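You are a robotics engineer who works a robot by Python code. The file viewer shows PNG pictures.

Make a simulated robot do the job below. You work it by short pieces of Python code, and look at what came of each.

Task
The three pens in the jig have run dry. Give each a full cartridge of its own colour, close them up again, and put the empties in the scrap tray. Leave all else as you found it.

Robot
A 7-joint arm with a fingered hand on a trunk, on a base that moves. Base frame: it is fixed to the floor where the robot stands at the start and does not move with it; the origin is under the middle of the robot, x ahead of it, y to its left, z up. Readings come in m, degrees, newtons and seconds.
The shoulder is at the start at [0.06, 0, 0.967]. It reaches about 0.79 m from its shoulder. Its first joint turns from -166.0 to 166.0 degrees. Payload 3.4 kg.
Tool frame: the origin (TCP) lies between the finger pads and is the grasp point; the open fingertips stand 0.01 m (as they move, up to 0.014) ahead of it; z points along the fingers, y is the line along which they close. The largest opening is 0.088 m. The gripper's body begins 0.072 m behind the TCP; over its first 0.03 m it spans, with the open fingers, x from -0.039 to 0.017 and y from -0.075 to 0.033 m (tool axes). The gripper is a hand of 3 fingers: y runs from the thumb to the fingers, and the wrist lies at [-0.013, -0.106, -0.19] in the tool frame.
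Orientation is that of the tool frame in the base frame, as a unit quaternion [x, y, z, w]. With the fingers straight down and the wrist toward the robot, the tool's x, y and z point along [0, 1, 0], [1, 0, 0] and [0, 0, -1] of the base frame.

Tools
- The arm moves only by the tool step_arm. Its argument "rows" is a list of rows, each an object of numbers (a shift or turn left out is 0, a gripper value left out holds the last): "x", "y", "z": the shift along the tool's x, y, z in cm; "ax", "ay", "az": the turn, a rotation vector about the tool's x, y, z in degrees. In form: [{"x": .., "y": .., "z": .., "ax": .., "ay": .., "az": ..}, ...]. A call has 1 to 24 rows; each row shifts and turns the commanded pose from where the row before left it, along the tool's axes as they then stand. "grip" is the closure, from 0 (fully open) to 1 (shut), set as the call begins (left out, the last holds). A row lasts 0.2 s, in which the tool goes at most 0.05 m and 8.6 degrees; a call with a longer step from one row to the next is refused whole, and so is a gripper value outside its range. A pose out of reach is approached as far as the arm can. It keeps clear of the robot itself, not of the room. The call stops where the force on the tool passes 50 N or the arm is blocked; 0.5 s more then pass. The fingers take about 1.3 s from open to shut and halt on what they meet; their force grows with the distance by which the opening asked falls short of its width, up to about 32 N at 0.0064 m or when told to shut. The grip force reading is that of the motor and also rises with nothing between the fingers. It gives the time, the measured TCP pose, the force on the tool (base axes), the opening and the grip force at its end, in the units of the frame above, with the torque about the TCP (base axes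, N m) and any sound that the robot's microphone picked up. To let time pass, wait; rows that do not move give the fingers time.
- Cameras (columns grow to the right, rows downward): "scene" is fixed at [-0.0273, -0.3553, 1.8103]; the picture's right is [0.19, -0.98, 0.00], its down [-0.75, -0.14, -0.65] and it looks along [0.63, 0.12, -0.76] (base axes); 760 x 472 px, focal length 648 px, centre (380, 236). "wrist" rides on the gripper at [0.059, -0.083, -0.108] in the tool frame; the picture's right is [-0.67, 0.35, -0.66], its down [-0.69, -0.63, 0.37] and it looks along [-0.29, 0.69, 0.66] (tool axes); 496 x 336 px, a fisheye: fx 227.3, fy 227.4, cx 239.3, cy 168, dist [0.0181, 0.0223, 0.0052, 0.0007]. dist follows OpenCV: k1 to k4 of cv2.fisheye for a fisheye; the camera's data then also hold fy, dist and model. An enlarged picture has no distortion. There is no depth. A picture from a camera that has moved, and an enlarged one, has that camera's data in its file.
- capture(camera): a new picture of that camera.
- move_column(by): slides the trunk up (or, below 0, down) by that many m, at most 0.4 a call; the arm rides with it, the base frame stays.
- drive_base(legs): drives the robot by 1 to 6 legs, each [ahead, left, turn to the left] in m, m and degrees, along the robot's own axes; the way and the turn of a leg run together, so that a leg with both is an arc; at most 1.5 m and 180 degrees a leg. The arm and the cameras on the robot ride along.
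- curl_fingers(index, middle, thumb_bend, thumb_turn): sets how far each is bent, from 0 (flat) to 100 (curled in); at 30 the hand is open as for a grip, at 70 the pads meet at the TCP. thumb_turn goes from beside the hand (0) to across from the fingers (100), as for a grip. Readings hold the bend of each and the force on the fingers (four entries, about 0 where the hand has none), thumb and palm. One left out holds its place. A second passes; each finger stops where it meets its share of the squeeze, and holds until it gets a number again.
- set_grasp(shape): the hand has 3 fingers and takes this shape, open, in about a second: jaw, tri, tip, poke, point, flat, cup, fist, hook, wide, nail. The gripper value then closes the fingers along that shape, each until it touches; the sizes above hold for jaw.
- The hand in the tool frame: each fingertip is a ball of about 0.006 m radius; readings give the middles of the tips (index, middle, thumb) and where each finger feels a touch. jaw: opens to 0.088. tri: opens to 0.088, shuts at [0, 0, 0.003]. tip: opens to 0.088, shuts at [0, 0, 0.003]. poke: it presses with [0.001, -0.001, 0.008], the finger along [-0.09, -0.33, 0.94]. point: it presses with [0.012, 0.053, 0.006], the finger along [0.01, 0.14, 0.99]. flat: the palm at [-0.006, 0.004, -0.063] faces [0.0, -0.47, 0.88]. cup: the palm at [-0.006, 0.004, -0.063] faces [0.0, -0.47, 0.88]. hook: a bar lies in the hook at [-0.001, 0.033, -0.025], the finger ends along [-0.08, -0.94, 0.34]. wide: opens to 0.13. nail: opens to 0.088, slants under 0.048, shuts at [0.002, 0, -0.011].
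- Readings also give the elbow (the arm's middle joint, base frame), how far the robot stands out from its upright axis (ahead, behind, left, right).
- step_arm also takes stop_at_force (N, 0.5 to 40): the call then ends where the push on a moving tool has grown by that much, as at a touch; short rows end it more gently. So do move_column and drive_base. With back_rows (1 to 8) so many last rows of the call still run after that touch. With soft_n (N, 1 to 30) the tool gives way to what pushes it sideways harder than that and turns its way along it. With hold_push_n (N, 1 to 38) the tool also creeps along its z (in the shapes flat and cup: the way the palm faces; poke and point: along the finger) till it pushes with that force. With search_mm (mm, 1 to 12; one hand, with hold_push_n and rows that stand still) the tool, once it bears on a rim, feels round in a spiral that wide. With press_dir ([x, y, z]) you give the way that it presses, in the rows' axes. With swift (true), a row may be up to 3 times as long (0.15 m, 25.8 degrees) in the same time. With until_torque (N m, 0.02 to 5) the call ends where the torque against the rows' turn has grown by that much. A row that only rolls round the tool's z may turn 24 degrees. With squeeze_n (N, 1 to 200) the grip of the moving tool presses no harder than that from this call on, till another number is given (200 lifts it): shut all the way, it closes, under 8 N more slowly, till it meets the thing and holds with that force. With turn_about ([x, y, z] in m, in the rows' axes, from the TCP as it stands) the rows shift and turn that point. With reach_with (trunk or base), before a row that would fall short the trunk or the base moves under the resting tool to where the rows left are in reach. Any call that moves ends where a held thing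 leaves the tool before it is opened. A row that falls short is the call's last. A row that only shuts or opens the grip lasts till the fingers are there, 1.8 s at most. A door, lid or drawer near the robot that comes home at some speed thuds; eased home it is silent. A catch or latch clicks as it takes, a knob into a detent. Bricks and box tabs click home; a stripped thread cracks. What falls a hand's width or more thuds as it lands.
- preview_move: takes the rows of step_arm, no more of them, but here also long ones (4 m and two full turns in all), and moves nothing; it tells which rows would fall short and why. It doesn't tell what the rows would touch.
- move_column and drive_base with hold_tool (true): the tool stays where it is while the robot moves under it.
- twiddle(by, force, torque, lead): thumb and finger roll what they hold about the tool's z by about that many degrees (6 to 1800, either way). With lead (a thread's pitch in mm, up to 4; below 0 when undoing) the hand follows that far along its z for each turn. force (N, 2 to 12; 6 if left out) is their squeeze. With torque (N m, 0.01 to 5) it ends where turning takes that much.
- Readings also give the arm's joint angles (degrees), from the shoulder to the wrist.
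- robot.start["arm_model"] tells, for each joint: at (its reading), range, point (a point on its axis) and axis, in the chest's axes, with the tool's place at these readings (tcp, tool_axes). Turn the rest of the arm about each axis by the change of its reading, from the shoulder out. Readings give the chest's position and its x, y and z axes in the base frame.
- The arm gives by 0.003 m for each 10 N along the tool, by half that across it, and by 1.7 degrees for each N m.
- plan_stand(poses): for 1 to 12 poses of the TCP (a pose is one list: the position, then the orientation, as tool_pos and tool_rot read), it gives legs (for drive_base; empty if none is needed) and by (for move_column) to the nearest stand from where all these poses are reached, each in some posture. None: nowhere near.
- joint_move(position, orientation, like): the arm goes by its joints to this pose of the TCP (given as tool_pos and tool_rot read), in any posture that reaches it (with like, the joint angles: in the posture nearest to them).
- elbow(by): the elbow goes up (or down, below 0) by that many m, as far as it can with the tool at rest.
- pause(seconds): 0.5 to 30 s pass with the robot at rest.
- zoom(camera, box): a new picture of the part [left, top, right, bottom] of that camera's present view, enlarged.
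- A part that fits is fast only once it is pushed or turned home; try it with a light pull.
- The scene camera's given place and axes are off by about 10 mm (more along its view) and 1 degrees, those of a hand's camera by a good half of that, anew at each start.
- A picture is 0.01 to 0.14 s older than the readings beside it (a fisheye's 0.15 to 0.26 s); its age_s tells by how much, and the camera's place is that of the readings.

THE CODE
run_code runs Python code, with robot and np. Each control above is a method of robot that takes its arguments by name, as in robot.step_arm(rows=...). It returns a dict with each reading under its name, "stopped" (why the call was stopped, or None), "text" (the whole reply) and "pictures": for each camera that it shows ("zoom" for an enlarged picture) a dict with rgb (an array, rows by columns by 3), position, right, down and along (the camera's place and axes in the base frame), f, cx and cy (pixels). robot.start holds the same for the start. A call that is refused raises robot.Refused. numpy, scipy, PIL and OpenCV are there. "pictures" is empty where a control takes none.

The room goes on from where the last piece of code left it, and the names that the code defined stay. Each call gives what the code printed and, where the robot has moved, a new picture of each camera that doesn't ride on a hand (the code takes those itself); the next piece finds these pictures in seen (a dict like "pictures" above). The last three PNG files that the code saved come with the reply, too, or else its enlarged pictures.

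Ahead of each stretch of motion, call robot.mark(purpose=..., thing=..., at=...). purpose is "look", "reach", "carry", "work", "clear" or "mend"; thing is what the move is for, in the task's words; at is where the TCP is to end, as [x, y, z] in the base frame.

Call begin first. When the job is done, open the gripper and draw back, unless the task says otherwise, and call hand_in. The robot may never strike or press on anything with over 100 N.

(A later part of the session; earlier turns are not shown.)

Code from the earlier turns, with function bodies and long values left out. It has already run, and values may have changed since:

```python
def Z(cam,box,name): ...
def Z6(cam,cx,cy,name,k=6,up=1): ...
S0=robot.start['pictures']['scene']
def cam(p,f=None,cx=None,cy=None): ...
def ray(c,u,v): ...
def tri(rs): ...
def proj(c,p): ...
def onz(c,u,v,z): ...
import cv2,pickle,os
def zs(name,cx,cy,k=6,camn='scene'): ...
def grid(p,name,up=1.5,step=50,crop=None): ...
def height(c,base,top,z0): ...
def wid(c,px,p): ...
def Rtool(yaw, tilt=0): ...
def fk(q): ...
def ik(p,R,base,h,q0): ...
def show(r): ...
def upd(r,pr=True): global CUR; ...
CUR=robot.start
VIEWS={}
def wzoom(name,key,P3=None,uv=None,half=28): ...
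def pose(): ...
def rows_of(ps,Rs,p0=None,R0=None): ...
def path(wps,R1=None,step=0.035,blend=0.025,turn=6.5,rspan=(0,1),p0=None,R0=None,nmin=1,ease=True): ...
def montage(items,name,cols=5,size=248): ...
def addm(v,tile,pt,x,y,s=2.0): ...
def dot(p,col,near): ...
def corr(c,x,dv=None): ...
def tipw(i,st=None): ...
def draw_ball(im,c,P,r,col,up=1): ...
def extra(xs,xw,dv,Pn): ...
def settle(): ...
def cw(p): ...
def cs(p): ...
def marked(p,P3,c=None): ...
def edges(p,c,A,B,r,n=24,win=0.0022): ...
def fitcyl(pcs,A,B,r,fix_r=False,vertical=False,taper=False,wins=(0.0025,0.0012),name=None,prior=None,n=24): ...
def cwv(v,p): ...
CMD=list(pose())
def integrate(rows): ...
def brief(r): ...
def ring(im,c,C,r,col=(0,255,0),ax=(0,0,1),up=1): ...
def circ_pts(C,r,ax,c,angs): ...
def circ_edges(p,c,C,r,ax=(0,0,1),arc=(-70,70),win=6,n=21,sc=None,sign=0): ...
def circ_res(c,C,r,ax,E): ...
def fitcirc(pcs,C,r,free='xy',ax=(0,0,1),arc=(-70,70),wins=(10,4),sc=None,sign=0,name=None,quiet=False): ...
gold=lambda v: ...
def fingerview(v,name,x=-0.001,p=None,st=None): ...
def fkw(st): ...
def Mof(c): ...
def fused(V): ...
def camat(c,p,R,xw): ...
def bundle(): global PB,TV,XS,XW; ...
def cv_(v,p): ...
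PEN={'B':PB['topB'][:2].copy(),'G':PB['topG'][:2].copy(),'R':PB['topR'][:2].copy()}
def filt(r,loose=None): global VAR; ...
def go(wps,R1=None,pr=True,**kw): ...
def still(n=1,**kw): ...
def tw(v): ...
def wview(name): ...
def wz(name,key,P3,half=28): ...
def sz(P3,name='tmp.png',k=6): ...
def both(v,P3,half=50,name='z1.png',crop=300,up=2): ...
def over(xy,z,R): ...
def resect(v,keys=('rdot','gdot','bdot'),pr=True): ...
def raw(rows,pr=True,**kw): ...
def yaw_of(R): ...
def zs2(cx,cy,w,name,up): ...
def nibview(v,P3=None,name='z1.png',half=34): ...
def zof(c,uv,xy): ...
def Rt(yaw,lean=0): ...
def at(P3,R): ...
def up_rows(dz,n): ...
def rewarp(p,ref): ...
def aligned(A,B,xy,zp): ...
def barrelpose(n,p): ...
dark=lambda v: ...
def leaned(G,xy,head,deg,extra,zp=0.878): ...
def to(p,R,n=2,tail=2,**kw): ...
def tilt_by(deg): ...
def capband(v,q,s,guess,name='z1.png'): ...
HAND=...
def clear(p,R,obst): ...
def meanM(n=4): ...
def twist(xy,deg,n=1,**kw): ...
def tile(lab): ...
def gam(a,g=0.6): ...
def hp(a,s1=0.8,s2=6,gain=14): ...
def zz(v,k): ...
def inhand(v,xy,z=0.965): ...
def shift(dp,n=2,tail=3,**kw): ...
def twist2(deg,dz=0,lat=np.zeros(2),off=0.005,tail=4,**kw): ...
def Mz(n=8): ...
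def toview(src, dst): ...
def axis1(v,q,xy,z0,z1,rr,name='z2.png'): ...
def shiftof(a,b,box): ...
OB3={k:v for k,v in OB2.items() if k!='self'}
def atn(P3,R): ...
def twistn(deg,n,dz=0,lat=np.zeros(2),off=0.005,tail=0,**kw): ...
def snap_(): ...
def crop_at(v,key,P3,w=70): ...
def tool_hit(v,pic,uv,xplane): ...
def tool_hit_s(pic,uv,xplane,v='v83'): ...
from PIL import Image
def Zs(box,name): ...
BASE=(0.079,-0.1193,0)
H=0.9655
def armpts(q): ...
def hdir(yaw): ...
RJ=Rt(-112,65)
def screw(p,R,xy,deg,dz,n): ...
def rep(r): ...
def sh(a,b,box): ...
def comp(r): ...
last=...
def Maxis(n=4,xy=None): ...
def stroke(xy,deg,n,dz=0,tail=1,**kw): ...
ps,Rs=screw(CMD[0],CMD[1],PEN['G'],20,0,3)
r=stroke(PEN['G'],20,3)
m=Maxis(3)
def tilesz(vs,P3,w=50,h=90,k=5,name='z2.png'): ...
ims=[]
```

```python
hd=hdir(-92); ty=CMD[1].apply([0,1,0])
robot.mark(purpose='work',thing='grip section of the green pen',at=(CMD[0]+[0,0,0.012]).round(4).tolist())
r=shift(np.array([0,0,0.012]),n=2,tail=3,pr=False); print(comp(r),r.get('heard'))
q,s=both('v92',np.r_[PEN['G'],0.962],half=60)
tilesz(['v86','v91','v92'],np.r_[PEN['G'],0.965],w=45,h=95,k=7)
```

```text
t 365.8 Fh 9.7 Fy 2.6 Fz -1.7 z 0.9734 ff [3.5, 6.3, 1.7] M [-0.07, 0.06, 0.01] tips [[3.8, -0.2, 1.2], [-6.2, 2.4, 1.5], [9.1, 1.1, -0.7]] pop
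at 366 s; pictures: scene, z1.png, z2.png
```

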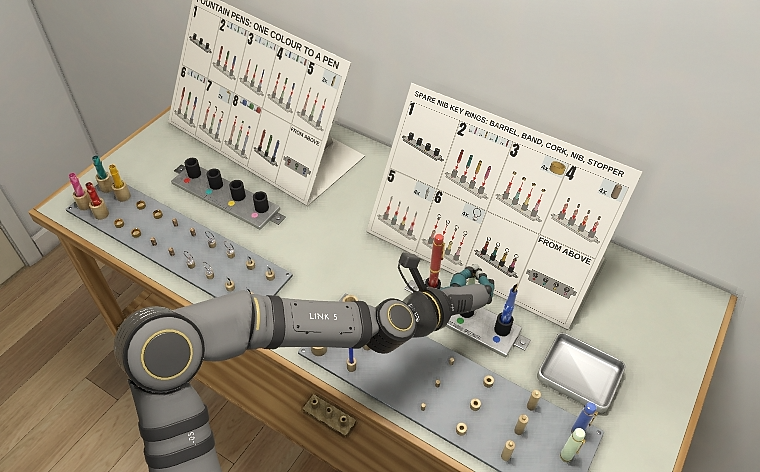

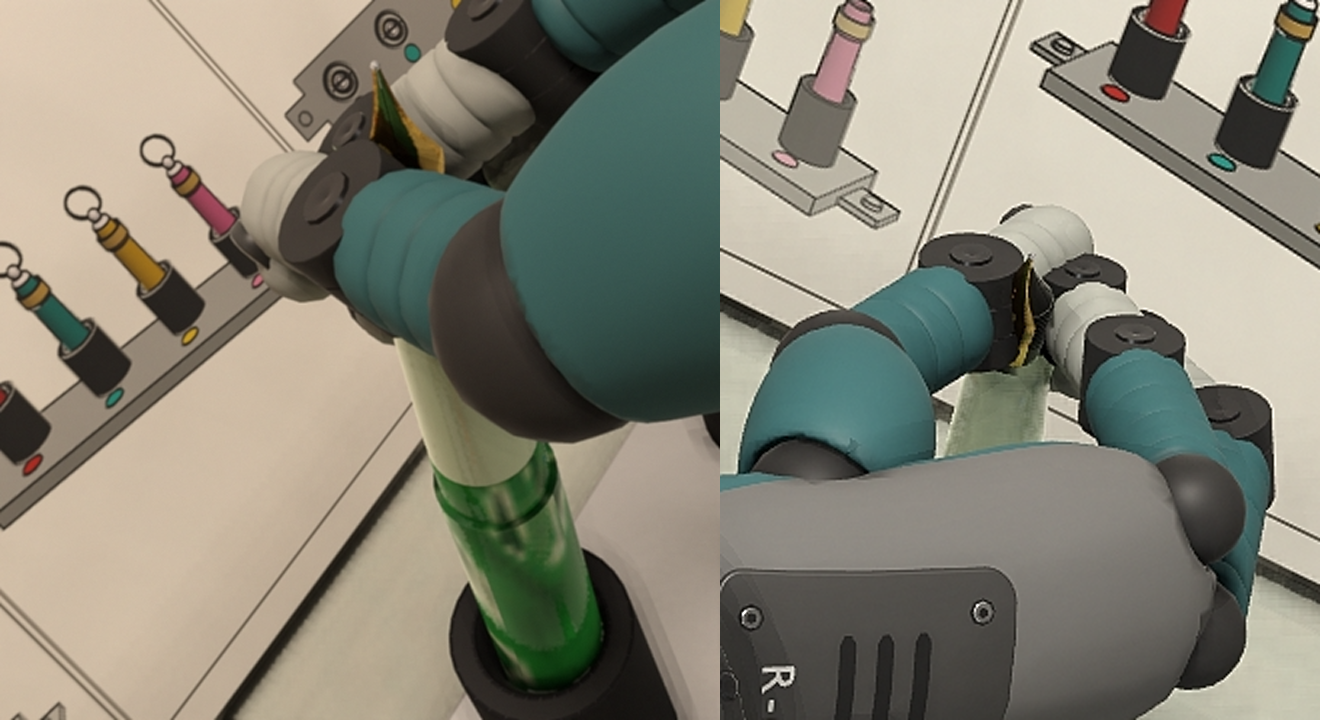

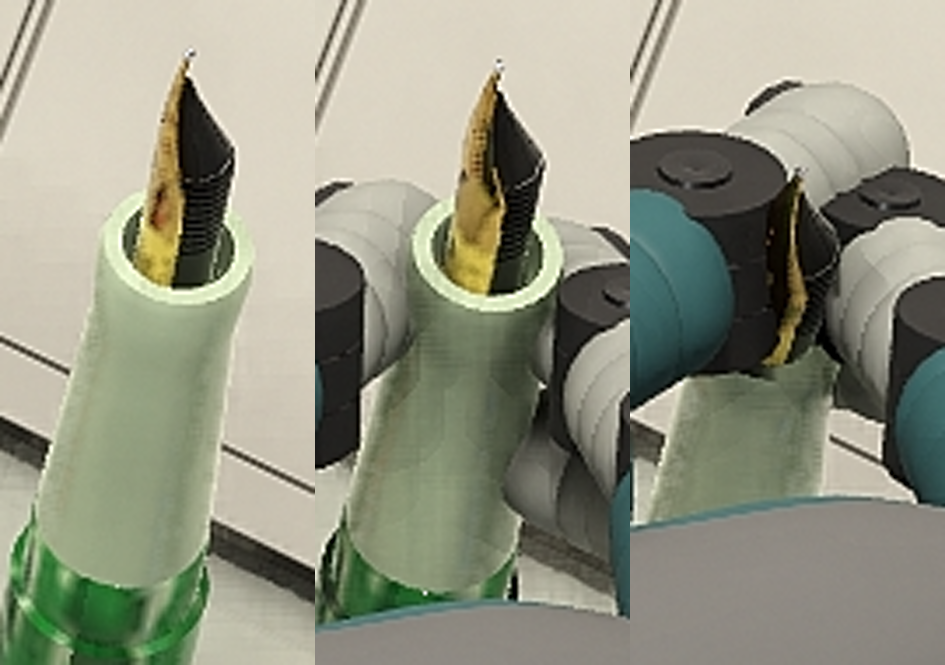

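```python
print(CUR['text'])
q=wz('v92','n',np.r_[PEN['G']-[0.004,0],0.985],half=28); Image.fromarray(gam(q['rgb']) if False else q['rgb']).resize((992,992),Image.LANCZOS).save('z1.png')
s=VIEWS['v92']['scene']; u,vv=proj(cs(s),np.r_[PEN['G'],0.98]); u,vv=int(u),int(vv)
Image.fromarray(s['rgb'][vv-70:vv+70,u-80:u+80]).resize((1120,980),Image.LANCZOS).save('z2.png')
```

```text
clock: 365.8
tool_pos: [0.6251, -0.385, 0.9734]
tool_rot: [0.844, -0.012, 0.537, 0.008]
wrist_force: [9.9, -3.3, 1.8]
mean force: [9.64, -2.93, -1.66]
moment: [-0.07, 0.06, 0.01]
finger_gap: 0.0
grasp_force: 32.1
shape: jaw
bend: [72.0, 72.0, 74.0, 97.0]
finger forces: [3.5, 6.3, 0.0, 0.0, 1.7, 0.0]
fingertips: [[0.0038, -0.0002, 0.0012], [-0.0062, 0.0024, 0.0015], [0.0091, 0.0011, -0.0007]]
touch: [[0.0021, 0.0039, -0.0108], [-0.0072, 0.0023, -0.0012], [0.007, -0.0036, -0.0167]]
joint angles: [-41.3, 41.0, -81.4, 117.9, -29.5, -20.0, 141.9]
elbow: [0.2923, -0.0285, 1.1567]
joints allow a turn about the tool's z of: [180.0, -170.0]
trunk travel left (down, up): [-0.438, 0.152]
robot x, y, heading: [0.0798, -0.1176, -0.0]
stands out: [0.56, 0.276, 0.27, 0.304]
chest position: [0.0793, -0.1188, 0.9643]
chest axes: [[1.0, -0.0001, -0.001], [0.0001, 1.0, -0.0001], [0.001, 0.0001, 1.0]]
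heard: pop
at 366 s; pictures: z1.png, z2.png
```

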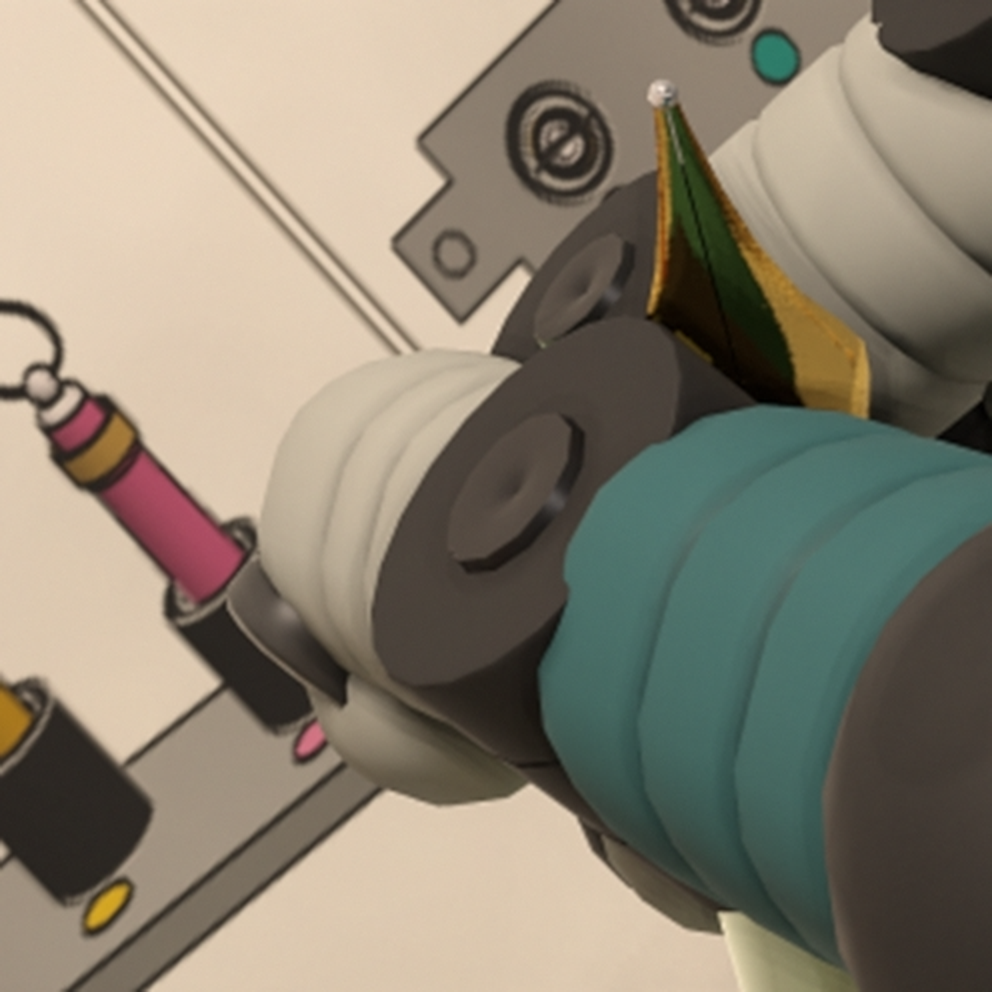

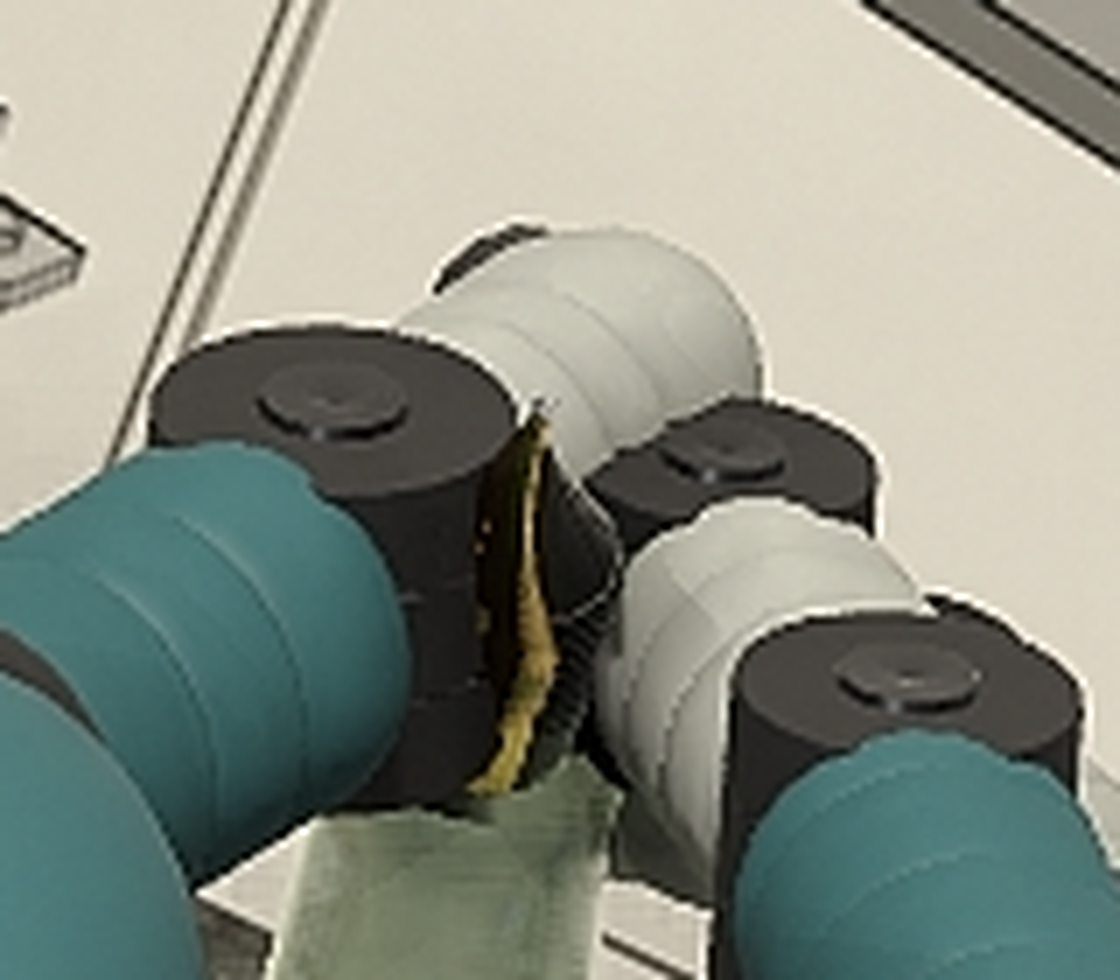

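```python
def outline(img,c,xy,prof,col=(255,0,0),k=1):
    o=np.array(ray(c,c['cx'],c['cy'])[0]); d=np.array(xy)-o[:2]; d/=np.linalg.norm(d); n=np.array([-d[1],d[0]])
    for sg in (-1,1):
        pts=np.array([proj(c,np.r_[np.array(xy)+sg*n*r_,z])*k for z,r_ in prof])
        cv2.polylines(img,[np.round(pts*8).astype(np.int32)],False,col,1,cv2.LINE_AA,3)
PROF=[(0.893,0.0077),(0.932,0.0077),(0.938,0.00675),(0.969,0.0054),(0.9765,0.0058)]
ims=[]
for v in ['v91','v92']:
    V=VIEWS[v]; f_=fused(V); TV[v]=f_; resect(v)
    q_=V['zooms']['a']; im=cv2.resize(q_['rgb'],None,fx=1.5,fy=1.5,interpolation=cv2.INTER_CUBIC).copy(); outline(im,cv_(v,q_),PEN['G'],PROF,k=1.5); ims.append(im)
Image.fromarray(np.hstack(ims)).save('z1.png')
```

```text
resect [] [ 0.6243 -0.3846  0.962 ] [0. 0. 0.] [0. 0. 0.] res []
resect ['gdot', 'bdot'] [ 0.627  -0.3842  0.9734] [ 1.7  0.7 -0.1] [ 0.02 -0.05 -0.  ] res [-0.7  0.2 -0.3  0.2]
at 366 s; pictures: z1.png
```

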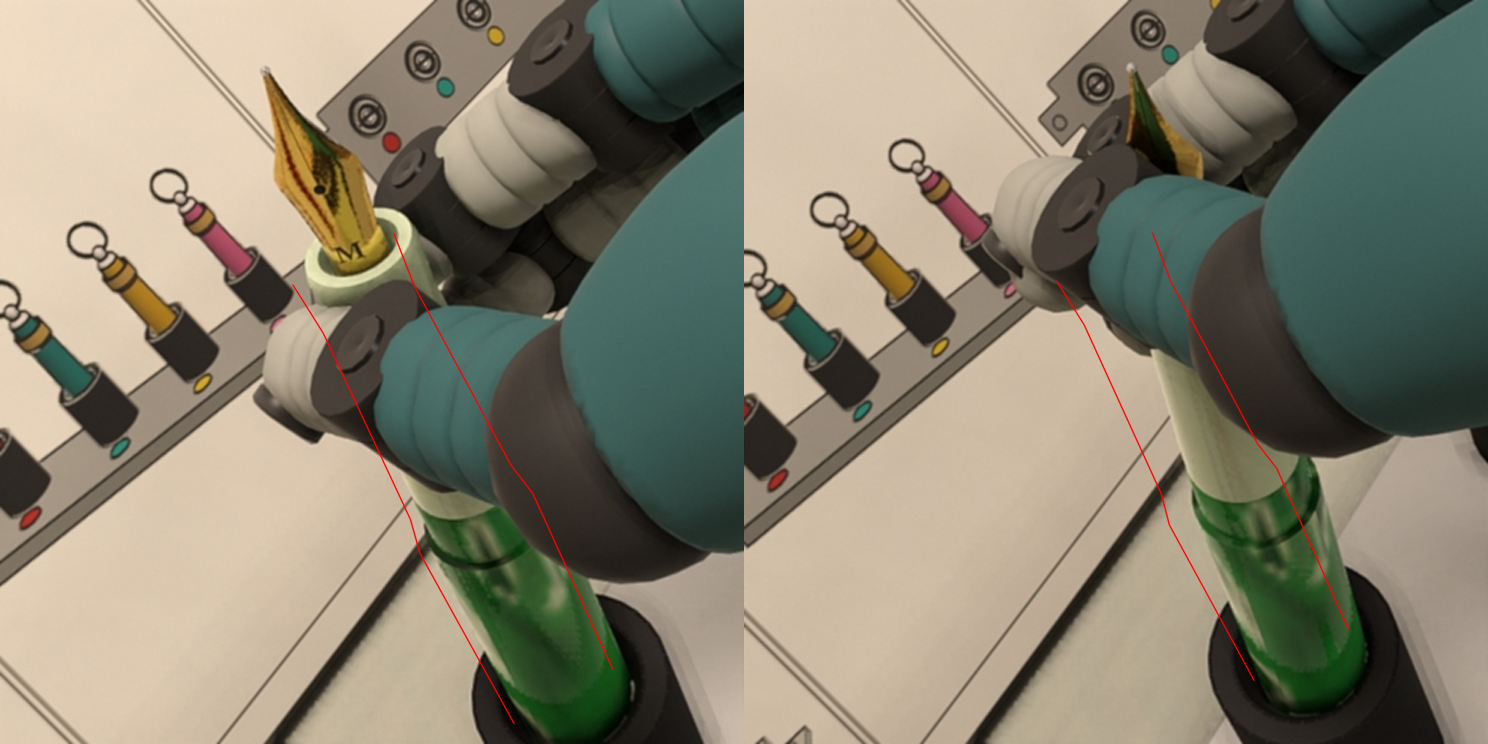

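```python
robot.mark(purpose='mend',thing='green pen, loose in the jig',at=(CMD[0]+0.009*hd).round(4).tolist())
r=shift(0.009*hd,n=2,tail=1,pr=False); print(comp(r),r.get('heard'))
r=raw([{}]*3,pr=False,grip=0.68); print(comp(r),r.get('heard'))
q,s=both('v93',np.r_[PEN['G'],0.955],half=70)
resect('v93'); print(CMD[0],inhand('v93',PEN['G'],0.97))
im=cv2.resize(q['rgb'],None,fx=1.5,fy=1.5,interpolation=cv2.INTER_CUBIC).copy(); outline(im,cv_('v93',q),PEN['G'],PROF,k=1.5); Image.fromarray(im).save('z3.png')
tilesz(['v86','v91','v93'],np.r_[PEN['G'],0.965],w=45,h=95,k=7)
```

```text
t 367.1 Fh 2.0 Fy 2.2 Fz 1.2 z 0.9725 ff [1.2, 7.0, 3.6] M [-0.17, -0.09, 0.0] tips [[5.5, -1.1, 1.5], [-11.2, 0.9, 0.9], [9.1, 1.1, -0.7]] None
t 368.8 Fh 1.0 Fy 0.6 Fz 0.7 z 0.9720 ff [0.1, 0.0, 0.0] M [0.0, 0.0, -0.02] tips [[4.8, 19.1, 3.2], [-9.5, 20.0, 2.7], [0.8, -21.3, 1.7]] None
resect ['gdot', 'bdot'] [ 0.6313 -0.3845  0.9734] [1.3 0.6 0.7] [-0.02 -0.01  0.06] res [ 0.8  2.3 -1.9 -2.5]
[ 0.63   -0.3849  0.9727] [-5.86  0.12 -4.57]
at 369 s; pictures: scene, z1.png, z3.png, z2.png
```

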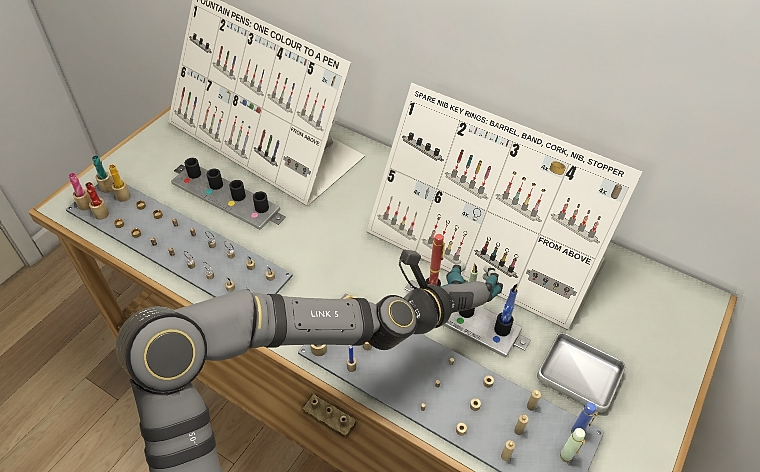

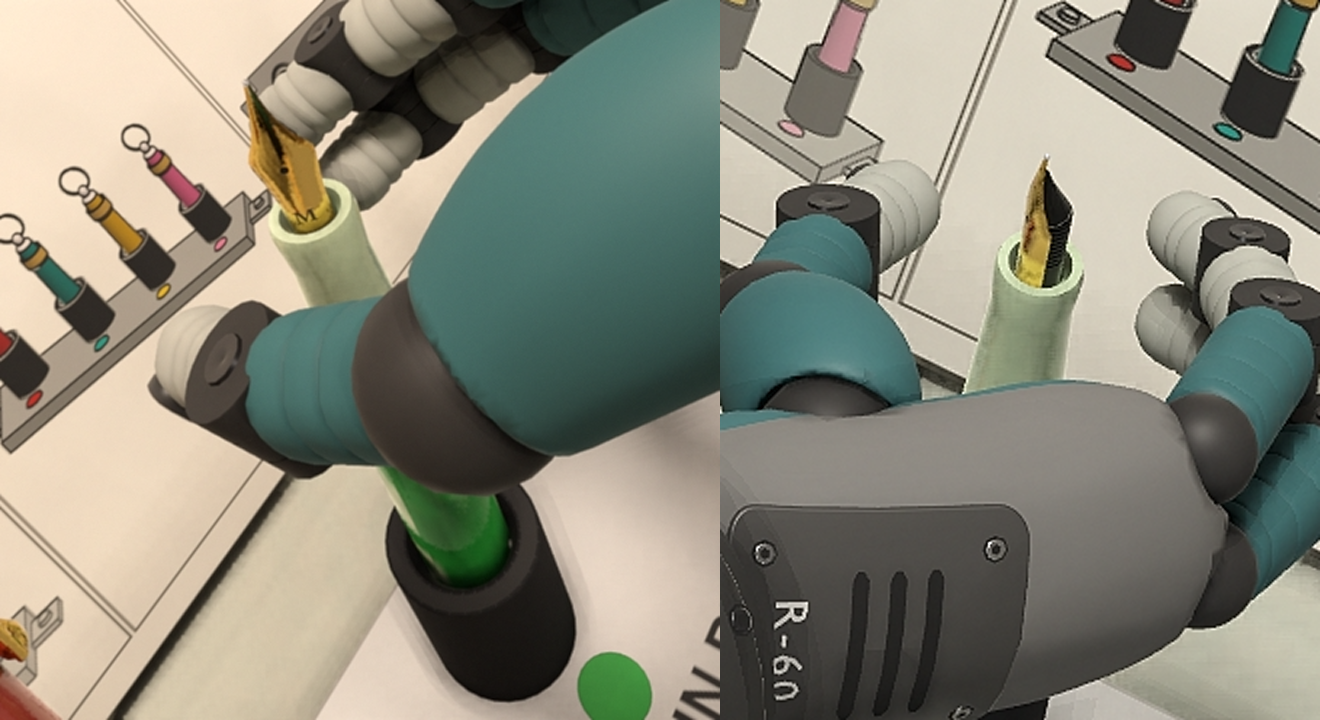

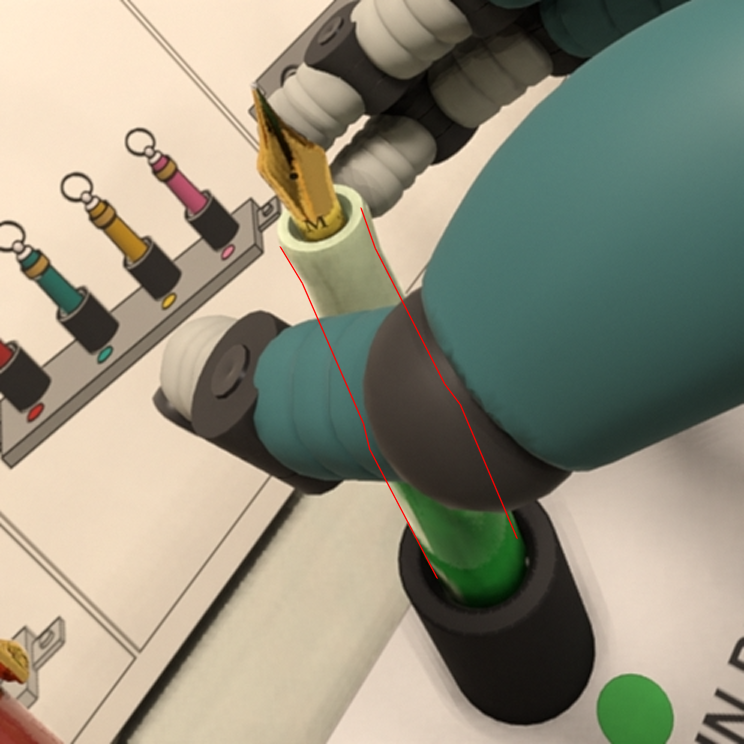

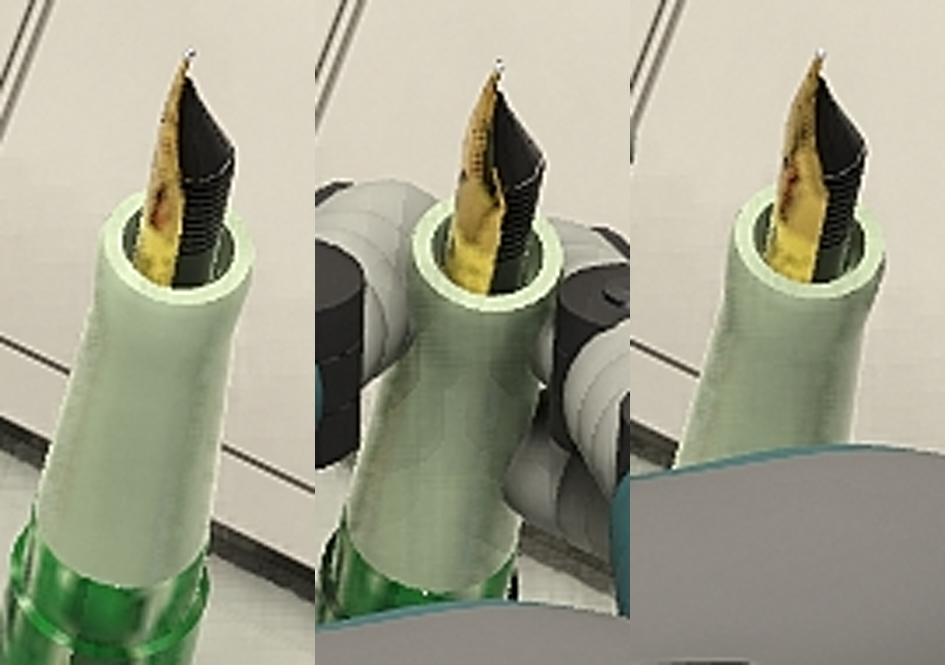

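```python
c=cs(S0)
def onz_(u,v,z): o,d=ray(c,u,v); return o+d*(z-o[2])/d[2]
BL=onz_(735/2,465/2,0.848); BR=onz_(1140/2,657/2,0.848); e=(BR-BL)/np.linalg.norm(BR-BL)
def topc(u,v,B_): o,d=ray(c,u,v); t=((B_-o)@e)/(d@e); return o+d*t
TL=topc(825/2,167/2,BL); TR=topc(1284/2,345/2,BR); print(BL,BR,TL,TR,np.linalg.norm(BR-BL),np.linalg.norm(TR-TL))
nC=np.cross(e,TR-BR); nC/=np.linalg.norm(nC); nC*=-np.sign(nC[0]); print('normal',nC,[round(float((np.r_[PEN[k],z]-BR)@nC),3) for k in 'BGR' for z in (0.9,1.05)])
def cardclear(p,R): return round(min(float((p+R.apply(t)-BR)@nC)-r_ for t,r_ in HAND)*1000)
OBS0={k:v for k,v in OB3.items() if k not in('red','blue')}
def obs(me,capped=()):
    o=dict(OBS0)
    for k in 'BGR':
        if k!=me: o[k]=(PEN[k],1.022,0.011) if k in capped else (PEN[k],1.002,0.006)
    return o
for me,capped in [('G',('R',)),('G',()),('B',()),('R',())]:
    q=np.array([0.4,26.5,-26.5,86.8,-27,41.5,96.2]); out=[]
    for yaw in range(-170,101,15):
        R=Rt(yaw,10); p=np.r_[PEN[me],0.966]-R.apply([0.0006,-0.001,0.003])
        q,er=ik(p,R,BASE,H,q); cl=clear(p,R,obs(me,capped))
        out.append((yaw,min(cl.values()),cardclear(p,R),round(er),int(q[3]),int(q[6])))
    print(me,capped,out)
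```

```text
[ 0.7783 -0.1712  0.848 ] [ 0.6355 -0.569   0.848 ] [ 0.9227 -0.2231  1.1099] [ 0.77   -0.6173  1.1132] 0.42264598812438514 0.42278847350369136
normal [-0.8286  0.2975  0.4743] [0.09, 0.161, 0.089, 0.16, 0.088, 0.159]
G ('R',) [(-170, 12, 72, 59, 23, 137), (-155, 9, 77, 35, 14, 123), (-140, 2, 86, 12, 13, 112), (-125, -1, 100, 9, 2, 98), (-110, 2, 118, 31, 2, 85), (-95, 10, 122, 50, 2, 71), (-80, 20, 114, 66, 2, 56), (-65, 30, 106, 75, 2, 39), (-50, 31, 100, 78, 2, 22), (-35, 34, 96, 73, 2, 4), (-20, 34, 93, 61, 2, -12), (-5, 32, 93, 44, 2, -27), (10, 29, 95, 23, 2, -41), (25, 20, 98, 1, 2, -53), (40, 14, 97, 20, 13, -70), (55, 12, 100, 43, 13, -81), (70, 14, 106, 64, 13, -93), (85, 14, 90, 81, 16, -101), (100, 15, 72, 97, 24, -116)]
G () [(-170, 29, 72, 59, 23, 137), (-155, 20, 77, 35, 14, 123), (-140, 14, 86, 12, 13, 112), (-125, 12, 100, 9, 2, 98), (-110, 14, 118, 31, 2, 85), (-95, 20, 122, 50, 2, 71), (-80, 24, 114, 66, 2, 56), (-65, 31, 106, 75, 2, 39), (-50, 31, 100, 78, 2, 22), (-35, 34, 96, 73, 2, 4), (-20, 34, 93, 61, 2, -12), (-5, 32, 93, 44, 2, -27), (10, 29, 95, 23, 2, -41), (25, 20, 98, 1, 2, -53), (40, 14, 97, 20, 13, -70), (55, 12, 100, 43, 13, -81), (70, 15, 106, 64, 13, -93), (85, 19, 90, 81, 16, -101), (100, 23, 72, 97, 24, -116)]
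B () [(-170, 29, 73, 58, 17, 130), (-155, 20, 78, 35, 13, 120), (-140, 14, 87, 12, 13, 109), (-125, 12, 101, 0, 39, 106), (-110, 15, 119, 0, 57, 98), (-95, 21, 123, 0, 67, 87), (-80, 30, 115, 0, 74, 73), (-65, 40, 107, 0, 77, 54), (-50, 50, 101, 0, 76, 33), (-35, 59, 97, 0, 72, 12), (-20, 65, 94, 0, 65, -7), (-5, 60, 94, 0, 52, -24), (10, 51, 96, 0, 30, -41), (25, 42, 99, 18, 13, -55), (40, 33, 98, 42, 13, -66), (55, 25, 101, 64, 13, -77), (70, 20, 107, 83, 13, -90), (85, 20, 92, 100, 17, -108), (100, 24, 73, 114, 24, -123)]
R () [(-170, 51, 72, 67, 28, 144), (-155, 42, 76, 42, 20, 129), (-140, 33, 86, 19, 13, 120), (-125, 25, 100, 0, 29, 112), (-110, 19, 117, 0, 53, 107), (-95, 19, 121, 0, 66, 97), (-80, 23, 113, 0, 75, 85), (-65, 30, 106, 0, 81, 69), (-50, 31, 100, 0, 84, 48), (-35, 34, 95, 0, 83, 23), (-20, 34, 93, 0, 79, 1), (-5, 32, 92, 0, 72, -17), (10, 29, 94, 0, 62, -32), (25, 20, 98, 0, 46, -45), (40, 14, 97, 4, 13, -56), (55, 12, 99, 27, 13, -67), (70, 14, 105, 49, 13, -78), (85, 21, 90, 68, 13, -91), (100, 29, 72, 85, 21, -108)]
at 369 s; pictures: none, as the robot has not moved
```

```python
CJ2=np.array([0,-0.0005,0.0031]); R_=CMD[1]
err=TV['v93'][0]-CMD[0]; print(err)
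pB_=np.r_[PEN['G'],0.924]-R_.apply(CJ2)-0.7*err*[1,1,0]
print(clear(pB_,R_,OB3))
robot.mark(purpose='mend',thing='barrel of the green pen',at=pB_.round(4).tolist())
r=go([CMD[0]*[0,0,1]+pB_*[1,1,0]-[0,0,0.008],pB_],R_,step=0.014,blend=0.008,tail=2,grip=0.66)
q,s=both('v94',np.r_[PEN['G'],0.935],half=70)
resect('v94'); print(CMD[0],inhand('v94',PEN['G'],0.924))
im=cv2.resize(q['rgb'],None,fx=1.5,fy=1.5,interpolation=cv2.INTER_CUBIC).copy(); outline(im,cv_('v94',q),PEN['G'],PROF,k=1.5); Image.fromarray(im).save('z3.png')
```

```text
[0.0013 0.0004 0.0007]
{'red': 38, 'blue': 15, 'cartG': 58, 'cartR': 47, 'cartB': 34, 'tall3': 98, 'tall2': 113, 'capB': 172, 'capG': 179}
{'clock': 370.3, 'tool_pos': [0.6201, -0.3855, 0.9247], 'wrist_force': [-0.3, 0.6, -0.8], 'mean force': [-0.37, -0.2, -0.14], 'finger_gap': 0.03, 'finger forces': [0.0, 0.0, 0.1, 0.0, 0.1, 0.0], 'fingertips': [[0.0051, 0.0214, 0.003], [-0.0095, 0.02, 0.0027], [0.0, -0.0214, 0.0018]], 'joint angles': [-37.9, 49.8, -77.0, 120.5, -20.0, -26.6, 140.4]}
  rows 7 est [ 0.6208 -0.3852  0.9252] reading-cmd [-0.8 -0.4 -0.6] [0.02 0.16 0.11]
resect ['gdot'] [ 0.6217 -0.3849  0.9256] [1.3 0.6 0.1] [ 0.01 -0.02 -0.01] res [-0.7  0.2]
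[ 0.6208 -0.3852  0.9252] [-0.16 -0.58  3.39]
at 370 s; pictures: scene, z1.png, z3.png
```

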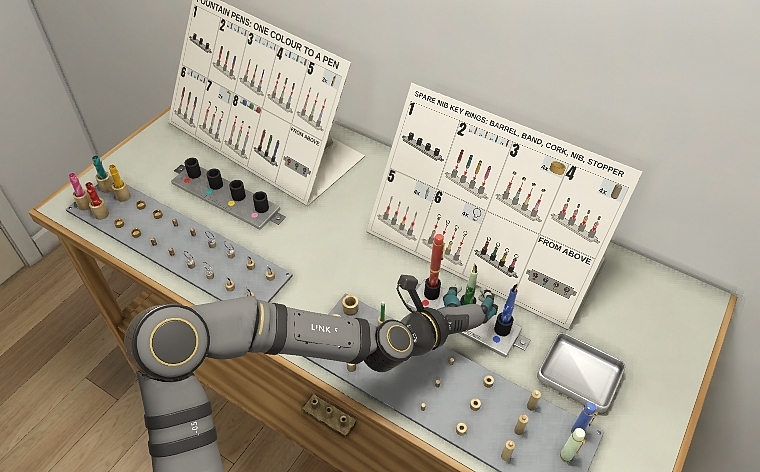

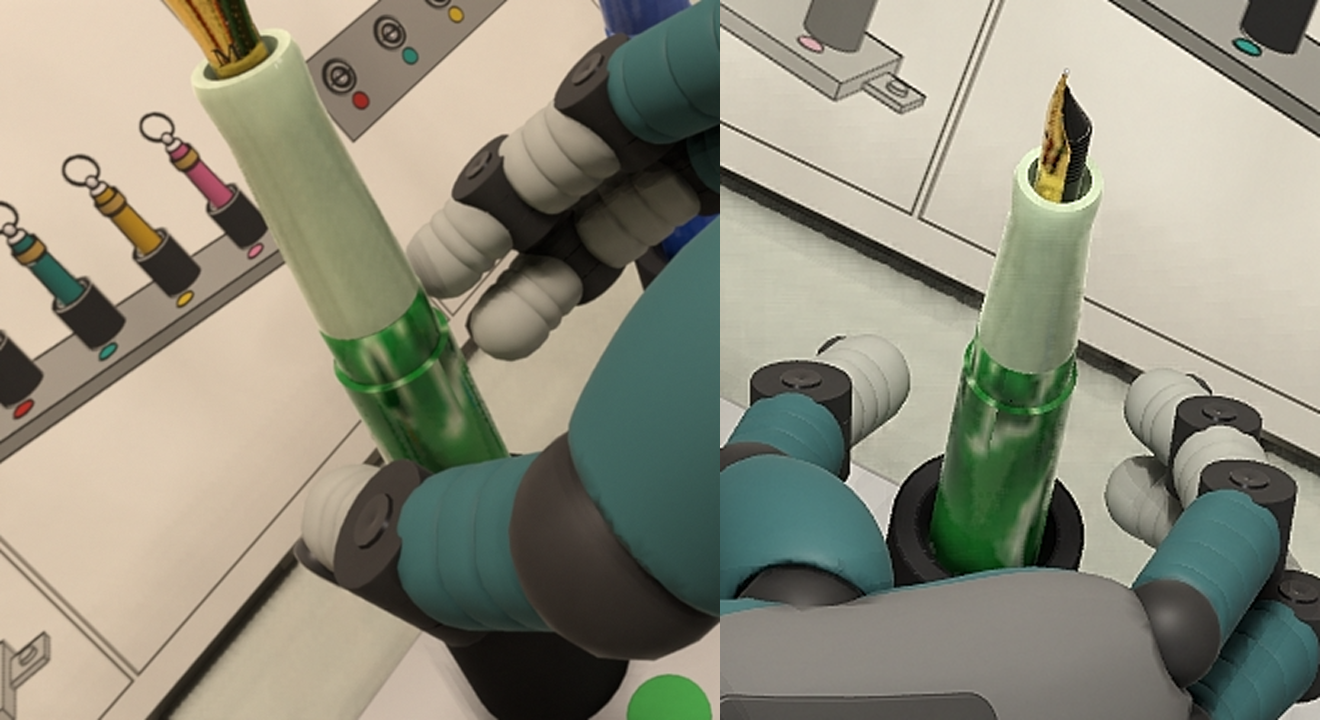

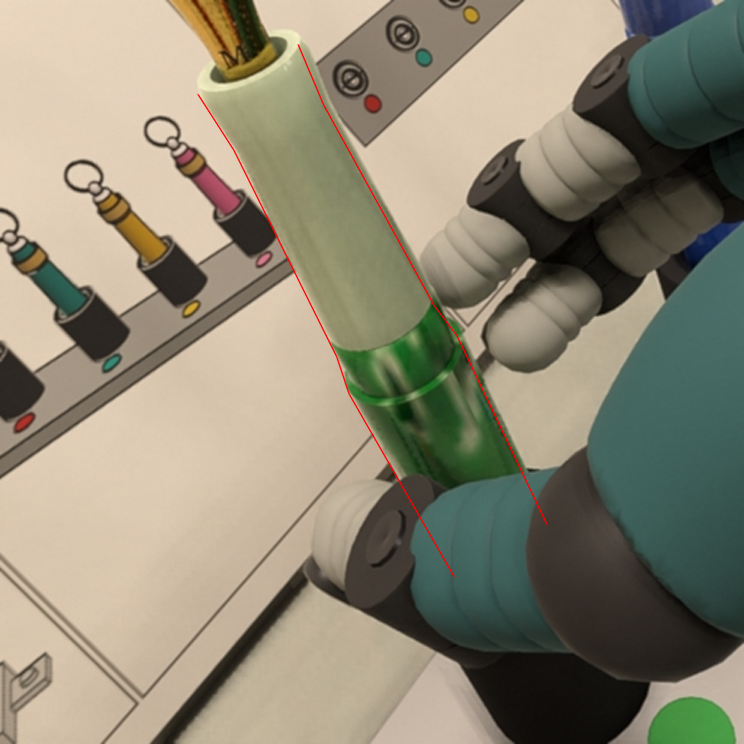

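```python
r=raw([{}]*3,pr=False,grip=1.0,squeeze_n=11); print(comp(r),r.get('heard'))
r=shift([0,0,-0.0065],n=2,tail=2,pr=False); print(comp(r),r.get('heard'))
```

```text
t 372.2 Fh 0.1 Fy 0.1 Fz 0.2 z 0.9247 ff [7.4, 2.3, 10.1] M [0.02, -0.02, 0.01] tips [[5.5, 11.0, 3.6], [-9.2, 10.0, 3.6], [0.2, -12.2, 2.4]] None
t 373.1 Fh -0.2 Fy 0.5 Fz 7.2 z 0.9215 ff [8.1, 2.5, 10.4] M [0.0, -0.04, 0.01] tips [[5.9, 10.7, 4.5], [-9.2, 10.0, 3.6], [2.8, -12.0, 2.5]] snap
at 373 s; pictures: scene
```

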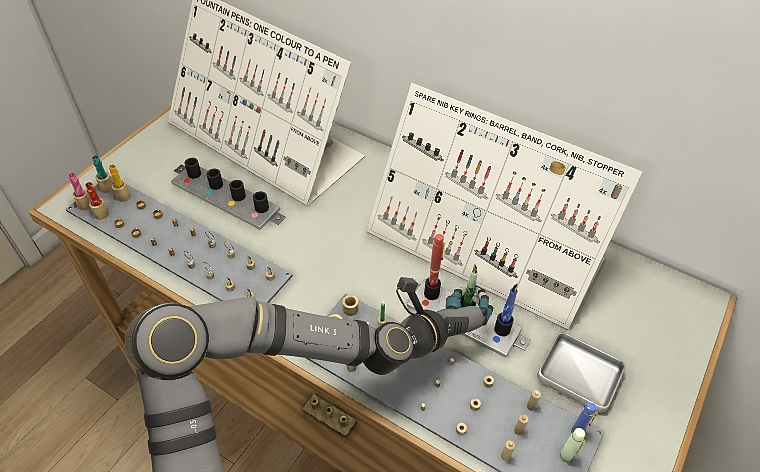

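```python
robot.mark(purpose='mend',thing='barrel of the blue pen',at=(np.r_[PEN['B'],0.924]-RJ.apply(CJ2)).round(4).tolist())
r=raw(rows_of([CMD[0]+[0,0,0.0055]],[CMD[1]],CMD[0],CMD[1]),pr=False); print(comp(r))
pBb=np.r_[PEN['B'],0.924]-RJ.apply(CJ2)-np.array([0.0009,0.0004,0])
wps=[CMD[0]-0.031*hdir(-95),pBb-0.031*hdir(-112),pBb]
r=go(wps,RJ,step=0.018,blend=0.008,rspan=(0.15,0.75),head=2,tail=2,grip=0.66)
q,s=both('v95',np.r_[PEN['B'],0.935],half=70)
resect('v95'); print(CMD[0],inhand('v95',PEN['B'],0.924))
im=cv2.resize(q['rgb'],None,fx=1.5,fy=1.5,interpolation=cv2.INTER_CUBIC).copy(); outline(im,cv_('v95',q),PEN['B'],PROF,k=1.5); Image.fromarray(im).save('z3.png')
```

```text
t 373.7 Fh 0.8 Fy 1.5 Fz 1.3 z 0.9223 ff [8.9, 3.2, 10.2] M [-0.01, -0.01, 0.01] tips [[4.8, 11.0, 3.7], [-10.4, 10.1, 3.5], [-0.3, -12.5, 1.3]]
{'clock': 377.2, 'tool_pos': [0.5955, -0.4506, 0.9252], 'wrist_force': [0.3, 1.2, 0.9], 'mean force': [0.36, -0.23, 0.29], 'finger_gap': 0.028, 'finger forces': [0.0, 0.1, 0.1, 0.0, 0.1, 0.0], 'fingertips': [[0.0047, 0.0214, 0.0042], [-0.0098, 0.0207, 0.0029], [0.0002, -0.0209, 0.0025]], 'joint angles': [-34.2, 57.1, -77.2, 113.7, -8.7, -8.3, 142.5]}
  rows 12 est [ 0.5958 -0.4501  0.9253] reading-cmd [-0.3 -0.6 -0.1] [0.19 0.17 0.09]
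resect ['bdot'] [ 0.5958 -0.4507  0.9253] [ 0.3 -0.4  0.3] [-0.01 -0.    0.  ] res [-0.2 -0.2]
[ 0.5958 -0.4501  0.9253] [ 0.2  -1.88  3.53]
at 377 s; pictures: scene, z1.png, z3.png
```

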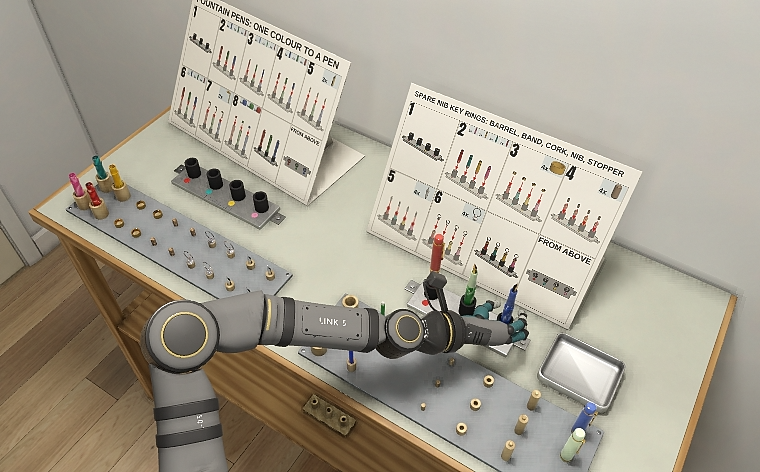

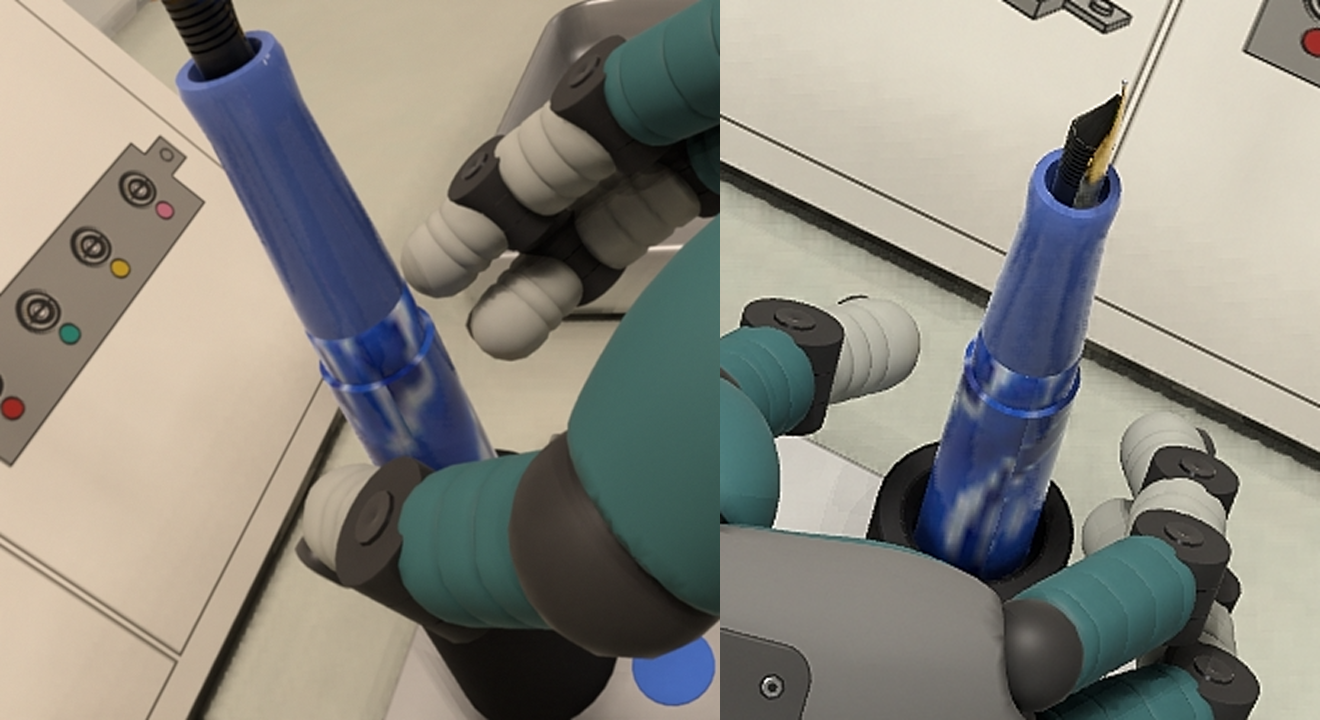

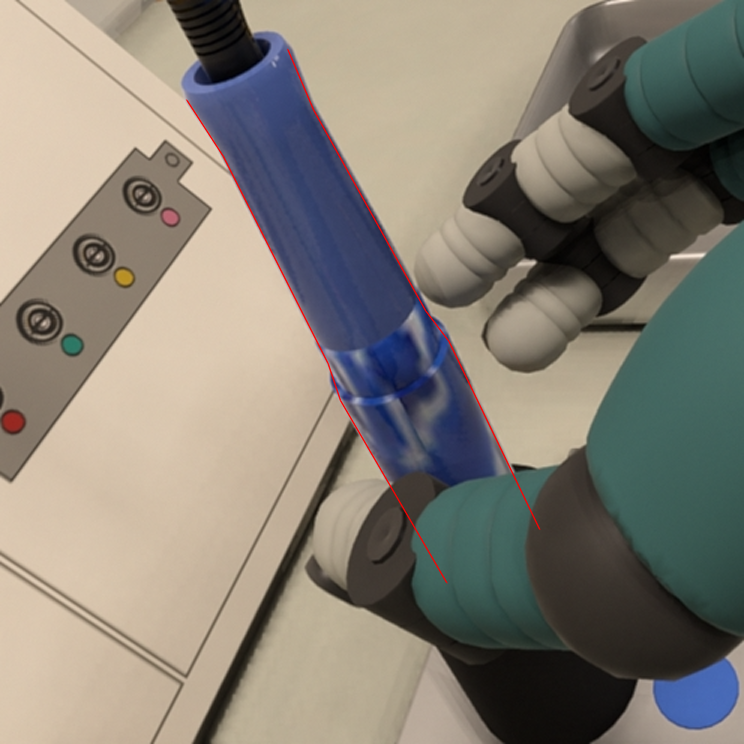

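```python
hd=hdir(-112); ty=CMD[1].apply([0,1,0])
r=shift(-0.0011*ty,n=1,tail=2,pr=False,grip=1.0,squeeze_n=11); print(comp(r),r.get('heard'))
r=shift([0,0,-0.0065],n=2,tail=2,pr=False); print(comp(r),r.get('heard'))
```

```text
t 378.4 Fh -0.2 Fy 0.3 Fz -0.1 z 0.9255 ff [3.5, 1.0, 3.8] M [0.02, 0.01, -0.02] tips [[5.1, 9.9, 4.1], [-8.5, 10.6, 4.7], [0.1, -13.9, 2.9]] None
t 379.4 Fh -0.7 Fy 2.3 Fz 7.8 z 0.9233 ff [9.9, 2.7, 10.9] M [-0.06, 0.02, -0.03] tips [[5.1, 9.9, 4.1], [-10.0, 8.9, 2.7], [2.1, -11.5, 3.2]] snap
at 379 s; pictures: scene
```

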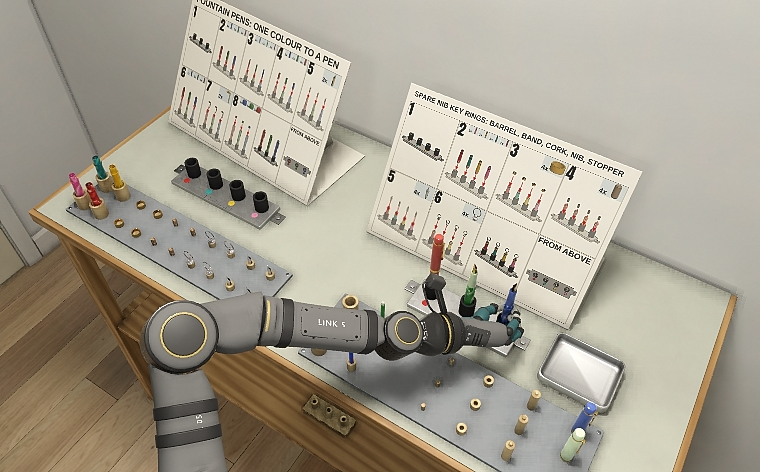

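```python
p1=CMD[0]+[0,0,0.0065+0.027]-0.0007*hd+0.0004*ty
robot.mark(purpose='reach',thing='grip section of the blue pen',at=p1.round(4).tolist())
ps=[CMD[0]+[0,0,0.004],CMD[0]+[0,0,0.0065],CMD[0]+[0,0,0.016],p1-[0,0,0.005],p1]
r=raw(rows_of(ps,[CMD[1]]*5,CMD[0],CMD[1])+[{}]*2,pr=False,grip=0.72); print(comp(r),r.get('heard'))
q,s=both('v96',np.r_[PEN['B'],0.955],half=70)
resect('v96'); ih=inhand('v96',PEN['B'],0.951); print(CMD[0],ih,'h',ih[0]*0.4226+ih[2]*0.906)
im=cv2.resize(q['rgb'],None,fx=1.5,fy=1.5,interpolation=cv2.INTER_CUBIC).copy(); outline(im,cv_('v96',q),PEN['B'],PROF,k=1.5); Image.fromarray(im).save('z3.png')
```

```text
t 380.9 Fh 0.7 Fy -0.2 Fz 0.1 z 0.9523 ff [0.0, 0.1, 0.1] M [0.0, 0.01, 0.01] tips [[4.6, 19.3, 4.2], [-9.4, 19.1, 3.0], [-0.2, -18.9, 2.2]] None
resect ['bdot'] [ 0.5966 -0.4491  0.9522] [ 1.1  0.5 -0.2] [ 0.01 -0.02 -0.  ] res [-0.5  0.4]
[ 0.5954 -0.4492  0.9523] [ 0.27 -0.03  3.33] h 3.131082
at 381 s; pictures: scene, z1.png, z3.png
```

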